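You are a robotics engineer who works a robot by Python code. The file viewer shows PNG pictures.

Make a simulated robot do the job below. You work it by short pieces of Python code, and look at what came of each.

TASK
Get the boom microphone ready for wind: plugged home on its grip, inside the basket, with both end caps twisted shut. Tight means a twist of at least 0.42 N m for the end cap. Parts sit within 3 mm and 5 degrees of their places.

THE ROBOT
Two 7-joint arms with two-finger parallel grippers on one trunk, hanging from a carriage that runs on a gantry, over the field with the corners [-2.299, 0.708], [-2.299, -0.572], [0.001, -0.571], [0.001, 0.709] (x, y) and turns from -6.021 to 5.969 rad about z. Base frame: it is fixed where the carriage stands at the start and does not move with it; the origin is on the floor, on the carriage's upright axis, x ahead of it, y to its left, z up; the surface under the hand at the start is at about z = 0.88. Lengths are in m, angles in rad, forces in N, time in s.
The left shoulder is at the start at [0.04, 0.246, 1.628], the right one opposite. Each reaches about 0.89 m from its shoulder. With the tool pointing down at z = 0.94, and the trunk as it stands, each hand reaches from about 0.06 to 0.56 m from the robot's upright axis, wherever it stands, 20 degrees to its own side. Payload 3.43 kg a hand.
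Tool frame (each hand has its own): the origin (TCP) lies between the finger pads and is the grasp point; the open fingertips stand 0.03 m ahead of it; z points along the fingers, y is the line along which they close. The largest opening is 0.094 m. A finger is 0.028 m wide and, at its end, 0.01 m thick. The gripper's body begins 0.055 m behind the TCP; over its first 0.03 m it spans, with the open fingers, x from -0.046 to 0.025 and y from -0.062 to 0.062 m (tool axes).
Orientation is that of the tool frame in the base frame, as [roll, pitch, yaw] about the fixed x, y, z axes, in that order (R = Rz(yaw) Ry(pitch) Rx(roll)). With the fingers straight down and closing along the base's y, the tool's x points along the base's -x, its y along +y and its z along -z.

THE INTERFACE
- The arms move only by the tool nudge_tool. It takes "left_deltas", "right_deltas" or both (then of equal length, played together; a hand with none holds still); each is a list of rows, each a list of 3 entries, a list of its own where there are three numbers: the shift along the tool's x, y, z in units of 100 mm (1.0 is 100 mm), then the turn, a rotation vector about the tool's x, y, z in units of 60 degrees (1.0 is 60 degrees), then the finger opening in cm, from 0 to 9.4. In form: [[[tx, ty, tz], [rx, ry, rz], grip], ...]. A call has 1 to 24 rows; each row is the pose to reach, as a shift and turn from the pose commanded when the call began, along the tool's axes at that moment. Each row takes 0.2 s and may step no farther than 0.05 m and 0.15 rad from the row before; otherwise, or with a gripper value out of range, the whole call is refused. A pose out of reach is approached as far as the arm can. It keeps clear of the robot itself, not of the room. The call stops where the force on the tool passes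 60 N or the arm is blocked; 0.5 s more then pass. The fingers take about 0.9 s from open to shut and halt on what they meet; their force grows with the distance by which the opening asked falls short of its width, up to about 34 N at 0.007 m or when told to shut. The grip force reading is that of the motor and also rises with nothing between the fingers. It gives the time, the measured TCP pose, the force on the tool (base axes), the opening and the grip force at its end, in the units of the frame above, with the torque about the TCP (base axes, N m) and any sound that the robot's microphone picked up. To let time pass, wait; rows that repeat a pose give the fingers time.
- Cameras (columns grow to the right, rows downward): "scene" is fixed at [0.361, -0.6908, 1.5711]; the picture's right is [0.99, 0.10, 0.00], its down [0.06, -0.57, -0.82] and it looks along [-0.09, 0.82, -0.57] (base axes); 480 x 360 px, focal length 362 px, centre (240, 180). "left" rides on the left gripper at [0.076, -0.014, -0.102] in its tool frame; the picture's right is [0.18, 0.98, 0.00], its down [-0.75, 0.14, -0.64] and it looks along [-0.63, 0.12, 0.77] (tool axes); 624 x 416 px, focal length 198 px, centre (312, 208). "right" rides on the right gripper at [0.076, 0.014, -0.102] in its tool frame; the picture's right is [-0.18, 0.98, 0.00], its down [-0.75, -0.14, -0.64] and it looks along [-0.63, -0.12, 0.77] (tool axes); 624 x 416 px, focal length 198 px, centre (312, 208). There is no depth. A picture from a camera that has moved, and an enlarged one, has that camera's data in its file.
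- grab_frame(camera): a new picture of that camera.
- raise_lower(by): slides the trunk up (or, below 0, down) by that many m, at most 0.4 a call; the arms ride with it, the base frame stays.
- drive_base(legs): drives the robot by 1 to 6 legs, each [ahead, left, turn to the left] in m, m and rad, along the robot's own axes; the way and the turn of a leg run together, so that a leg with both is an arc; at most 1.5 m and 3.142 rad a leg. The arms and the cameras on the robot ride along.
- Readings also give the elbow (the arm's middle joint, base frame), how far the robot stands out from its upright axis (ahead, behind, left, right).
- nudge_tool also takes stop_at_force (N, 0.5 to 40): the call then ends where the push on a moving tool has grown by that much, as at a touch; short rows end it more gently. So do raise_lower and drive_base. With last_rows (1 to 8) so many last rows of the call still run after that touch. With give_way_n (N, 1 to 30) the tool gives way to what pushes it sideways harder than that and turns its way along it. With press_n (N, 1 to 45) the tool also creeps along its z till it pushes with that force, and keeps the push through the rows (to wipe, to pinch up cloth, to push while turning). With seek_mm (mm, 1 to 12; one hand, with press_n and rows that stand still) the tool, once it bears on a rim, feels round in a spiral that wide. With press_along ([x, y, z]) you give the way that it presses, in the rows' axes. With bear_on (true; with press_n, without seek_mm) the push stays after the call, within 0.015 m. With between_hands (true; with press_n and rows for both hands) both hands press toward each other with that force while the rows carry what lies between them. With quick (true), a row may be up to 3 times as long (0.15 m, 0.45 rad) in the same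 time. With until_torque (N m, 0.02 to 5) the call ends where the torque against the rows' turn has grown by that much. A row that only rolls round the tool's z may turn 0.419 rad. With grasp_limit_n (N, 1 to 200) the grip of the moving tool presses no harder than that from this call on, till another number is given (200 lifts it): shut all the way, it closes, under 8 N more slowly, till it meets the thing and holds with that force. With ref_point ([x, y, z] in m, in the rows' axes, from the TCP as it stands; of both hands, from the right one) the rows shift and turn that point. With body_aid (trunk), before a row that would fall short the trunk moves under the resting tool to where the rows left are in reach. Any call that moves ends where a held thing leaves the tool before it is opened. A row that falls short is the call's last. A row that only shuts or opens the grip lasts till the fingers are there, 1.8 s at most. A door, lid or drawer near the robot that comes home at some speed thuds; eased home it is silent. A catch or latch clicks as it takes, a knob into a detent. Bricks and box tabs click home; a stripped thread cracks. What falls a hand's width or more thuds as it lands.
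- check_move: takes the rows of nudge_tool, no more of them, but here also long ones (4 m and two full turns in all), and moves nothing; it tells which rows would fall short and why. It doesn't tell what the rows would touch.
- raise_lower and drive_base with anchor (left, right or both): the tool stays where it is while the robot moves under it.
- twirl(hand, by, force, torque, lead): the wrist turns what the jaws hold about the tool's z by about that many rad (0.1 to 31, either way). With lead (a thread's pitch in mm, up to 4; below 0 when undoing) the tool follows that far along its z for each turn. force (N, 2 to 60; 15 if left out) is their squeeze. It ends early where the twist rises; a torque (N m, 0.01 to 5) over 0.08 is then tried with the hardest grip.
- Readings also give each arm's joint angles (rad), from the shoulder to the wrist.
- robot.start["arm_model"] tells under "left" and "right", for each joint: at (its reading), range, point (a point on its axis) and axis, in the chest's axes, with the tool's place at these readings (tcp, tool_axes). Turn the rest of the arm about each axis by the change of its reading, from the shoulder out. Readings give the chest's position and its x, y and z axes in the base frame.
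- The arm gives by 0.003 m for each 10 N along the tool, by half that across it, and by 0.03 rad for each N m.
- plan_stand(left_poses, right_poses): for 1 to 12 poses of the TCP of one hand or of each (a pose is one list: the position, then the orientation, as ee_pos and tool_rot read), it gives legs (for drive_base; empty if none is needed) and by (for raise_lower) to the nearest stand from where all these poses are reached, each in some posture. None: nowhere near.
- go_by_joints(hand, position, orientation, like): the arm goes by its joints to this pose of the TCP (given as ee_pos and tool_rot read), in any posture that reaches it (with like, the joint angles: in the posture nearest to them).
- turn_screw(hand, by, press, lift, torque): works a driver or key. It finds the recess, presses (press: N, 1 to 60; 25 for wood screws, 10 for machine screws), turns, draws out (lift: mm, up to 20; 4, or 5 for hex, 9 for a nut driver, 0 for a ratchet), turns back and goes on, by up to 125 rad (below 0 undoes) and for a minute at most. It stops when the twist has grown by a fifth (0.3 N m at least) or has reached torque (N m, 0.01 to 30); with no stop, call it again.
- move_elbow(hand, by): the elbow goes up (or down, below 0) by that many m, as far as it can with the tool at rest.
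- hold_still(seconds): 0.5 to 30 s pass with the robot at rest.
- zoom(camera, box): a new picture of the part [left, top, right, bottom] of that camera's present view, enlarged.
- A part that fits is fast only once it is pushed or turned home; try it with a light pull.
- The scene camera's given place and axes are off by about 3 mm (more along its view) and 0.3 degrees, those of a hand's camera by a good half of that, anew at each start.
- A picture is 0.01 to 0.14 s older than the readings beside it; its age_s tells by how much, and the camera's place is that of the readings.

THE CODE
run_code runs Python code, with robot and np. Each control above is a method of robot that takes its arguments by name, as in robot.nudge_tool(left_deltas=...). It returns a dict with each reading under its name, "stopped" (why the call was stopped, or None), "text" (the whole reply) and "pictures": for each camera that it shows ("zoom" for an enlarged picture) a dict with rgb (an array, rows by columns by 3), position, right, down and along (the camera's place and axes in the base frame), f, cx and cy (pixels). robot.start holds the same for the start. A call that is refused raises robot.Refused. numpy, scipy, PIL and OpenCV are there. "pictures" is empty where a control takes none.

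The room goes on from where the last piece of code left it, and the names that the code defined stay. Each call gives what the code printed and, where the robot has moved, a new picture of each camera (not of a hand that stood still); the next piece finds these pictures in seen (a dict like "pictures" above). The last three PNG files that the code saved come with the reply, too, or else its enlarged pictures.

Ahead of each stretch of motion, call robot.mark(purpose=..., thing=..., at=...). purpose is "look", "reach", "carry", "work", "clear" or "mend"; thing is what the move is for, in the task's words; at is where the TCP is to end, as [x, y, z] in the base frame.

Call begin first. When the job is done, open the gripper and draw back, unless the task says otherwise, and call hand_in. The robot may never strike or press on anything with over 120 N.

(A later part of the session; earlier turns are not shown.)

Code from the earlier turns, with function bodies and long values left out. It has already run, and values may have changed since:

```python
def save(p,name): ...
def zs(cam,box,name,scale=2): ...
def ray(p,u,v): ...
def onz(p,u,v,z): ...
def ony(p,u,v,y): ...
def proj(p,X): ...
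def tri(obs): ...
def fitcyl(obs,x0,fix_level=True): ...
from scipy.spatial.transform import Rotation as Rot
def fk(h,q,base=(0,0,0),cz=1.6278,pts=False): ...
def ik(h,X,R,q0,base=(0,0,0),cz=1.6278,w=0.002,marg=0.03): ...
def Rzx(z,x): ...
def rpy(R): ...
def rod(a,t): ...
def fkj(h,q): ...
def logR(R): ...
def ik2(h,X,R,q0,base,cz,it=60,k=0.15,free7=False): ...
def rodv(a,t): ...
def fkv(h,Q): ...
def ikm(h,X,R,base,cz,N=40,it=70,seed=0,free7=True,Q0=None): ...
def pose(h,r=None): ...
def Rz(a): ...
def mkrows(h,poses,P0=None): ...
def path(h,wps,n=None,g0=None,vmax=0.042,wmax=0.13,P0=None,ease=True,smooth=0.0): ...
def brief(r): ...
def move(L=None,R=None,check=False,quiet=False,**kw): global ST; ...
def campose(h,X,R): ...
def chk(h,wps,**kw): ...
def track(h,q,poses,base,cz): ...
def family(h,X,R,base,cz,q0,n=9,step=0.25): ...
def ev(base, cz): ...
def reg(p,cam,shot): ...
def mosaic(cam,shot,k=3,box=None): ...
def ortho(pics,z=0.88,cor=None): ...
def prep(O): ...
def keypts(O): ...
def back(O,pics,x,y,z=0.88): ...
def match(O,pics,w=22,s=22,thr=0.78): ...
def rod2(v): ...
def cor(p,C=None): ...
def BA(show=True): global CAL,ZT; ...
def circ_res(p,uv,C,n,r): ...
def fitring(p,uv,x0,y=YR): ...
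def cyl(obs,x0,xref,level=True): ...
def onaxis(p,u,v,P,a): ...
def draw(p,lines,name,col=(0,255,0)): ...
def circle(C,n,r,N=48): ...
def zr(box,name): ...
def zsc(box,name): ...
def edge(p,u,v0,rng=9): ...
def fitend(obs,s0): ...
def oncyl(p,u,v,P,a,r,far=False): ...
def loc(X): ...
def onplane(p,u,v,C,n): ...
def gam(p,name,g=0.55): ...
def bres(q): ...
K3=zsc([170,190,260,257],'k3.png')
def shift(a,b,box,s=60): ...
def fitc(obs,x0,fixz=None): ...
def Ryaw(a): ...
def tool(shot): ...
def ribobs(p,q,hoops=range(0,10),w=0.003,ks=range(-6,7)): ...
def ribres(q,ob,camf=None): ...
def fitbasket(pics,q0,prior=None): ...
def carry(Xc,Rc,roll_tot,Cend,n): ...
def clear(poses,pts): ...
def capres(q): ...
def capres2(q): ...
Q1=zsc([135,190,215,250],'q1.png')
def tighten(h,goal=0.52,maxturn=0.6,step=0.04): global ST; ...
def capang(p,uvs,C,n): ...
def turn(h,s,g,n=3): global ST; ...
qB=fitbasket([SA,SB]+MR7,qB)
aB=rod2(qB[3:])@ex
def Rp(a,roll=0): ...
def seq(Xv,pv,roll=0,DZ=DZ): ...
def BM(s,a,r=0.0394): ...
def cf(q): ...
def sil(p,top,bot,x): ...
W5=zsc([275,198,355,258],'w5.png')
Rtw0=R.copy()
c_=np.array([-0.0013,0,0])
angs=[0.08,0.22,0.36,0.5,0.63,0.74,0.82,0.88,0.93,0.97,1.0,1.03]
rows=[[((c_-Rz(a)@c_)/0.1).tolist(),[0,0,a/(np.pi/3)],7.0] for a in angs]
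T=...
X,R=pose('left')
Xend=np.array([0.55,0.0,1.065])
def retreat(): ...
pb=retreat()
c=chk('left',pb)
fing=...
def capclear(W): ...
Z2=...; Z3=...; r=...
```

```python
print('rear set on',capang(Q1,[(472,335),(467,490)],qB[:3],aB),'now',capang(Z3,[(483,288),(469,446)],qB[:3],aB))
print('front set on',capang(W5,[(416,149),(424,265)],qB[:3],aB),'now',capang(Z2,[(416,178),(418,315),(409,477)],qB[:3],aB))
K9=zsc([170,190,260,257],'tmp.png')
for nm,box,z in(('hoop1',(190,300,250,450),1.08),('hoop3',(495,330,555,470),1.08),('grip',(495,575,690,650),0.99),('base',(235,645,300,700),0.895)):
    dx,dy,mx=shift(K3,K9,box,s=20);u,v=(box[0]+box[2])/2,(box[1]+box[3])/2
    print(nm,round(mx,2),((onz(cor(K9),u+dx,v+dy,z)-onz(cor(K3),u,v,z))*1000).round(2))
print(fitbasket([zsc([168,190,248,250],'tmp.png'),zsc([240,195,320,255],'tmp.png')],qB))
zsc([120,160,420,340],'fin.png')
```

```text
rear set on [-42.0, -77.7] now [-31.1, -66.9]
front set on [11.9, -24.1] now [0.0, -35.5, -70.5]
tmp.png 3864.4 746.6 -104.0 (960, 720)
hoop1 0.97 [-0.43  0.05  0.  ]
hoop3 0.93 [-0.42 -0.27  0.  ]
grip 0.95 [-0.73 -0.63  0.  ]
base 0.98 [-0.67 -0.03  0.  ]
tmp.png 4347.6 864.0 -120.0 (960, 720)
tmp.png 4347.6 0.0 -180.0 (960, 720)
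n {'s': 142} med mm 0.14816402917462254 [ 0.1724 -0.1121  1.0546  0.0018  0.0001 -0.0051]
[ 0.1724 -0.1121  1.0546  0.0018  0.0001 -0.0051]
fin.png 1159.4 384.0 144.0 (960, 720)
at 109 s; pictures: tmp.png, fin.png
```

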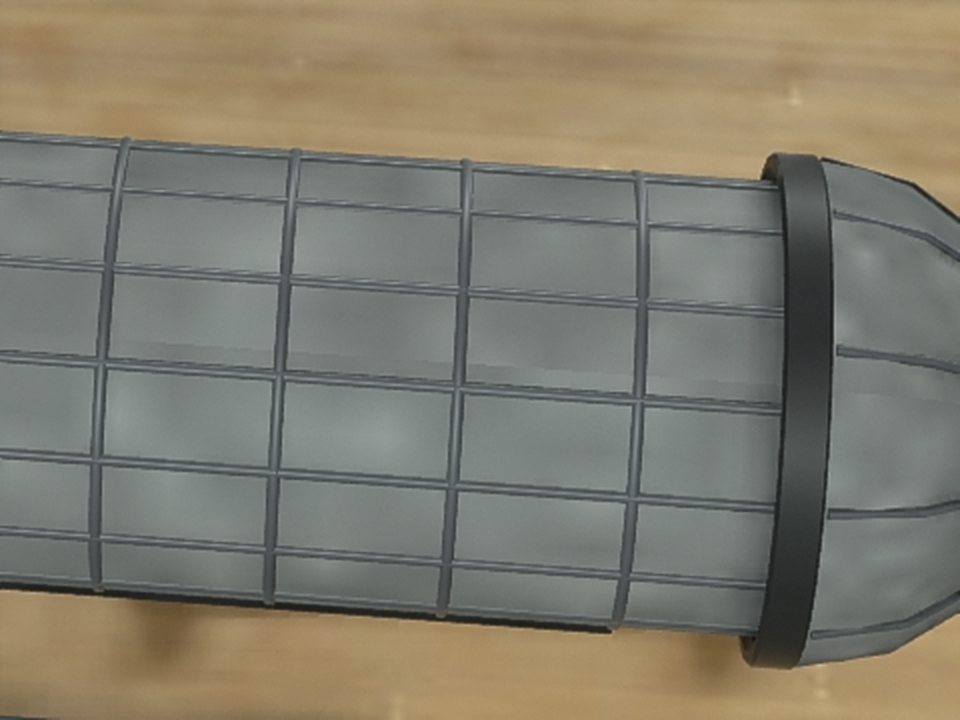

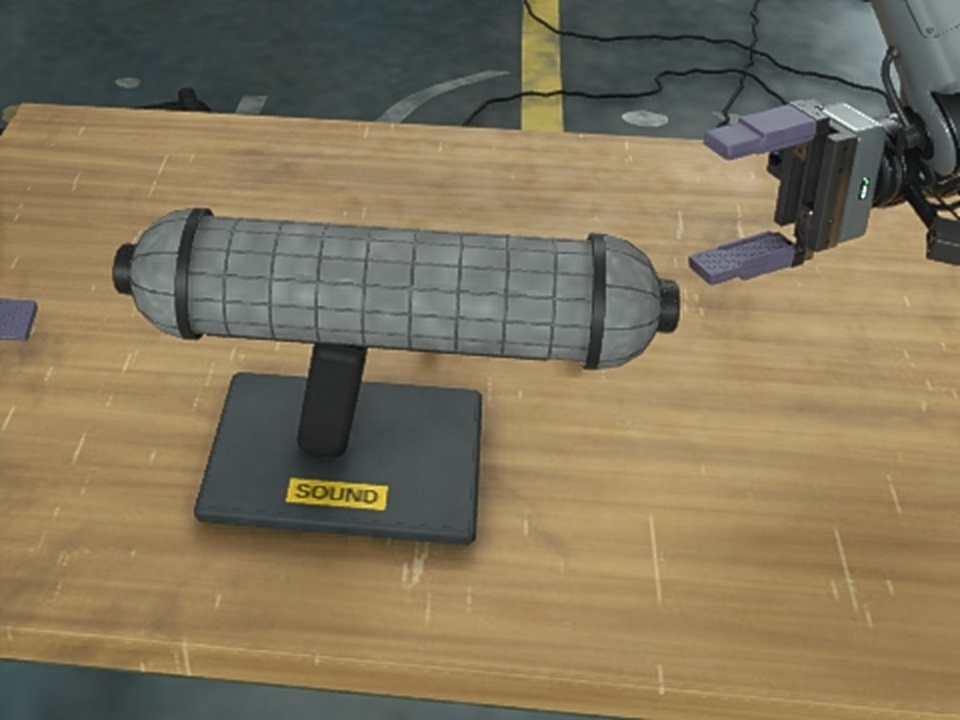

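Request:
hand_in()

```text
Handed in.
```

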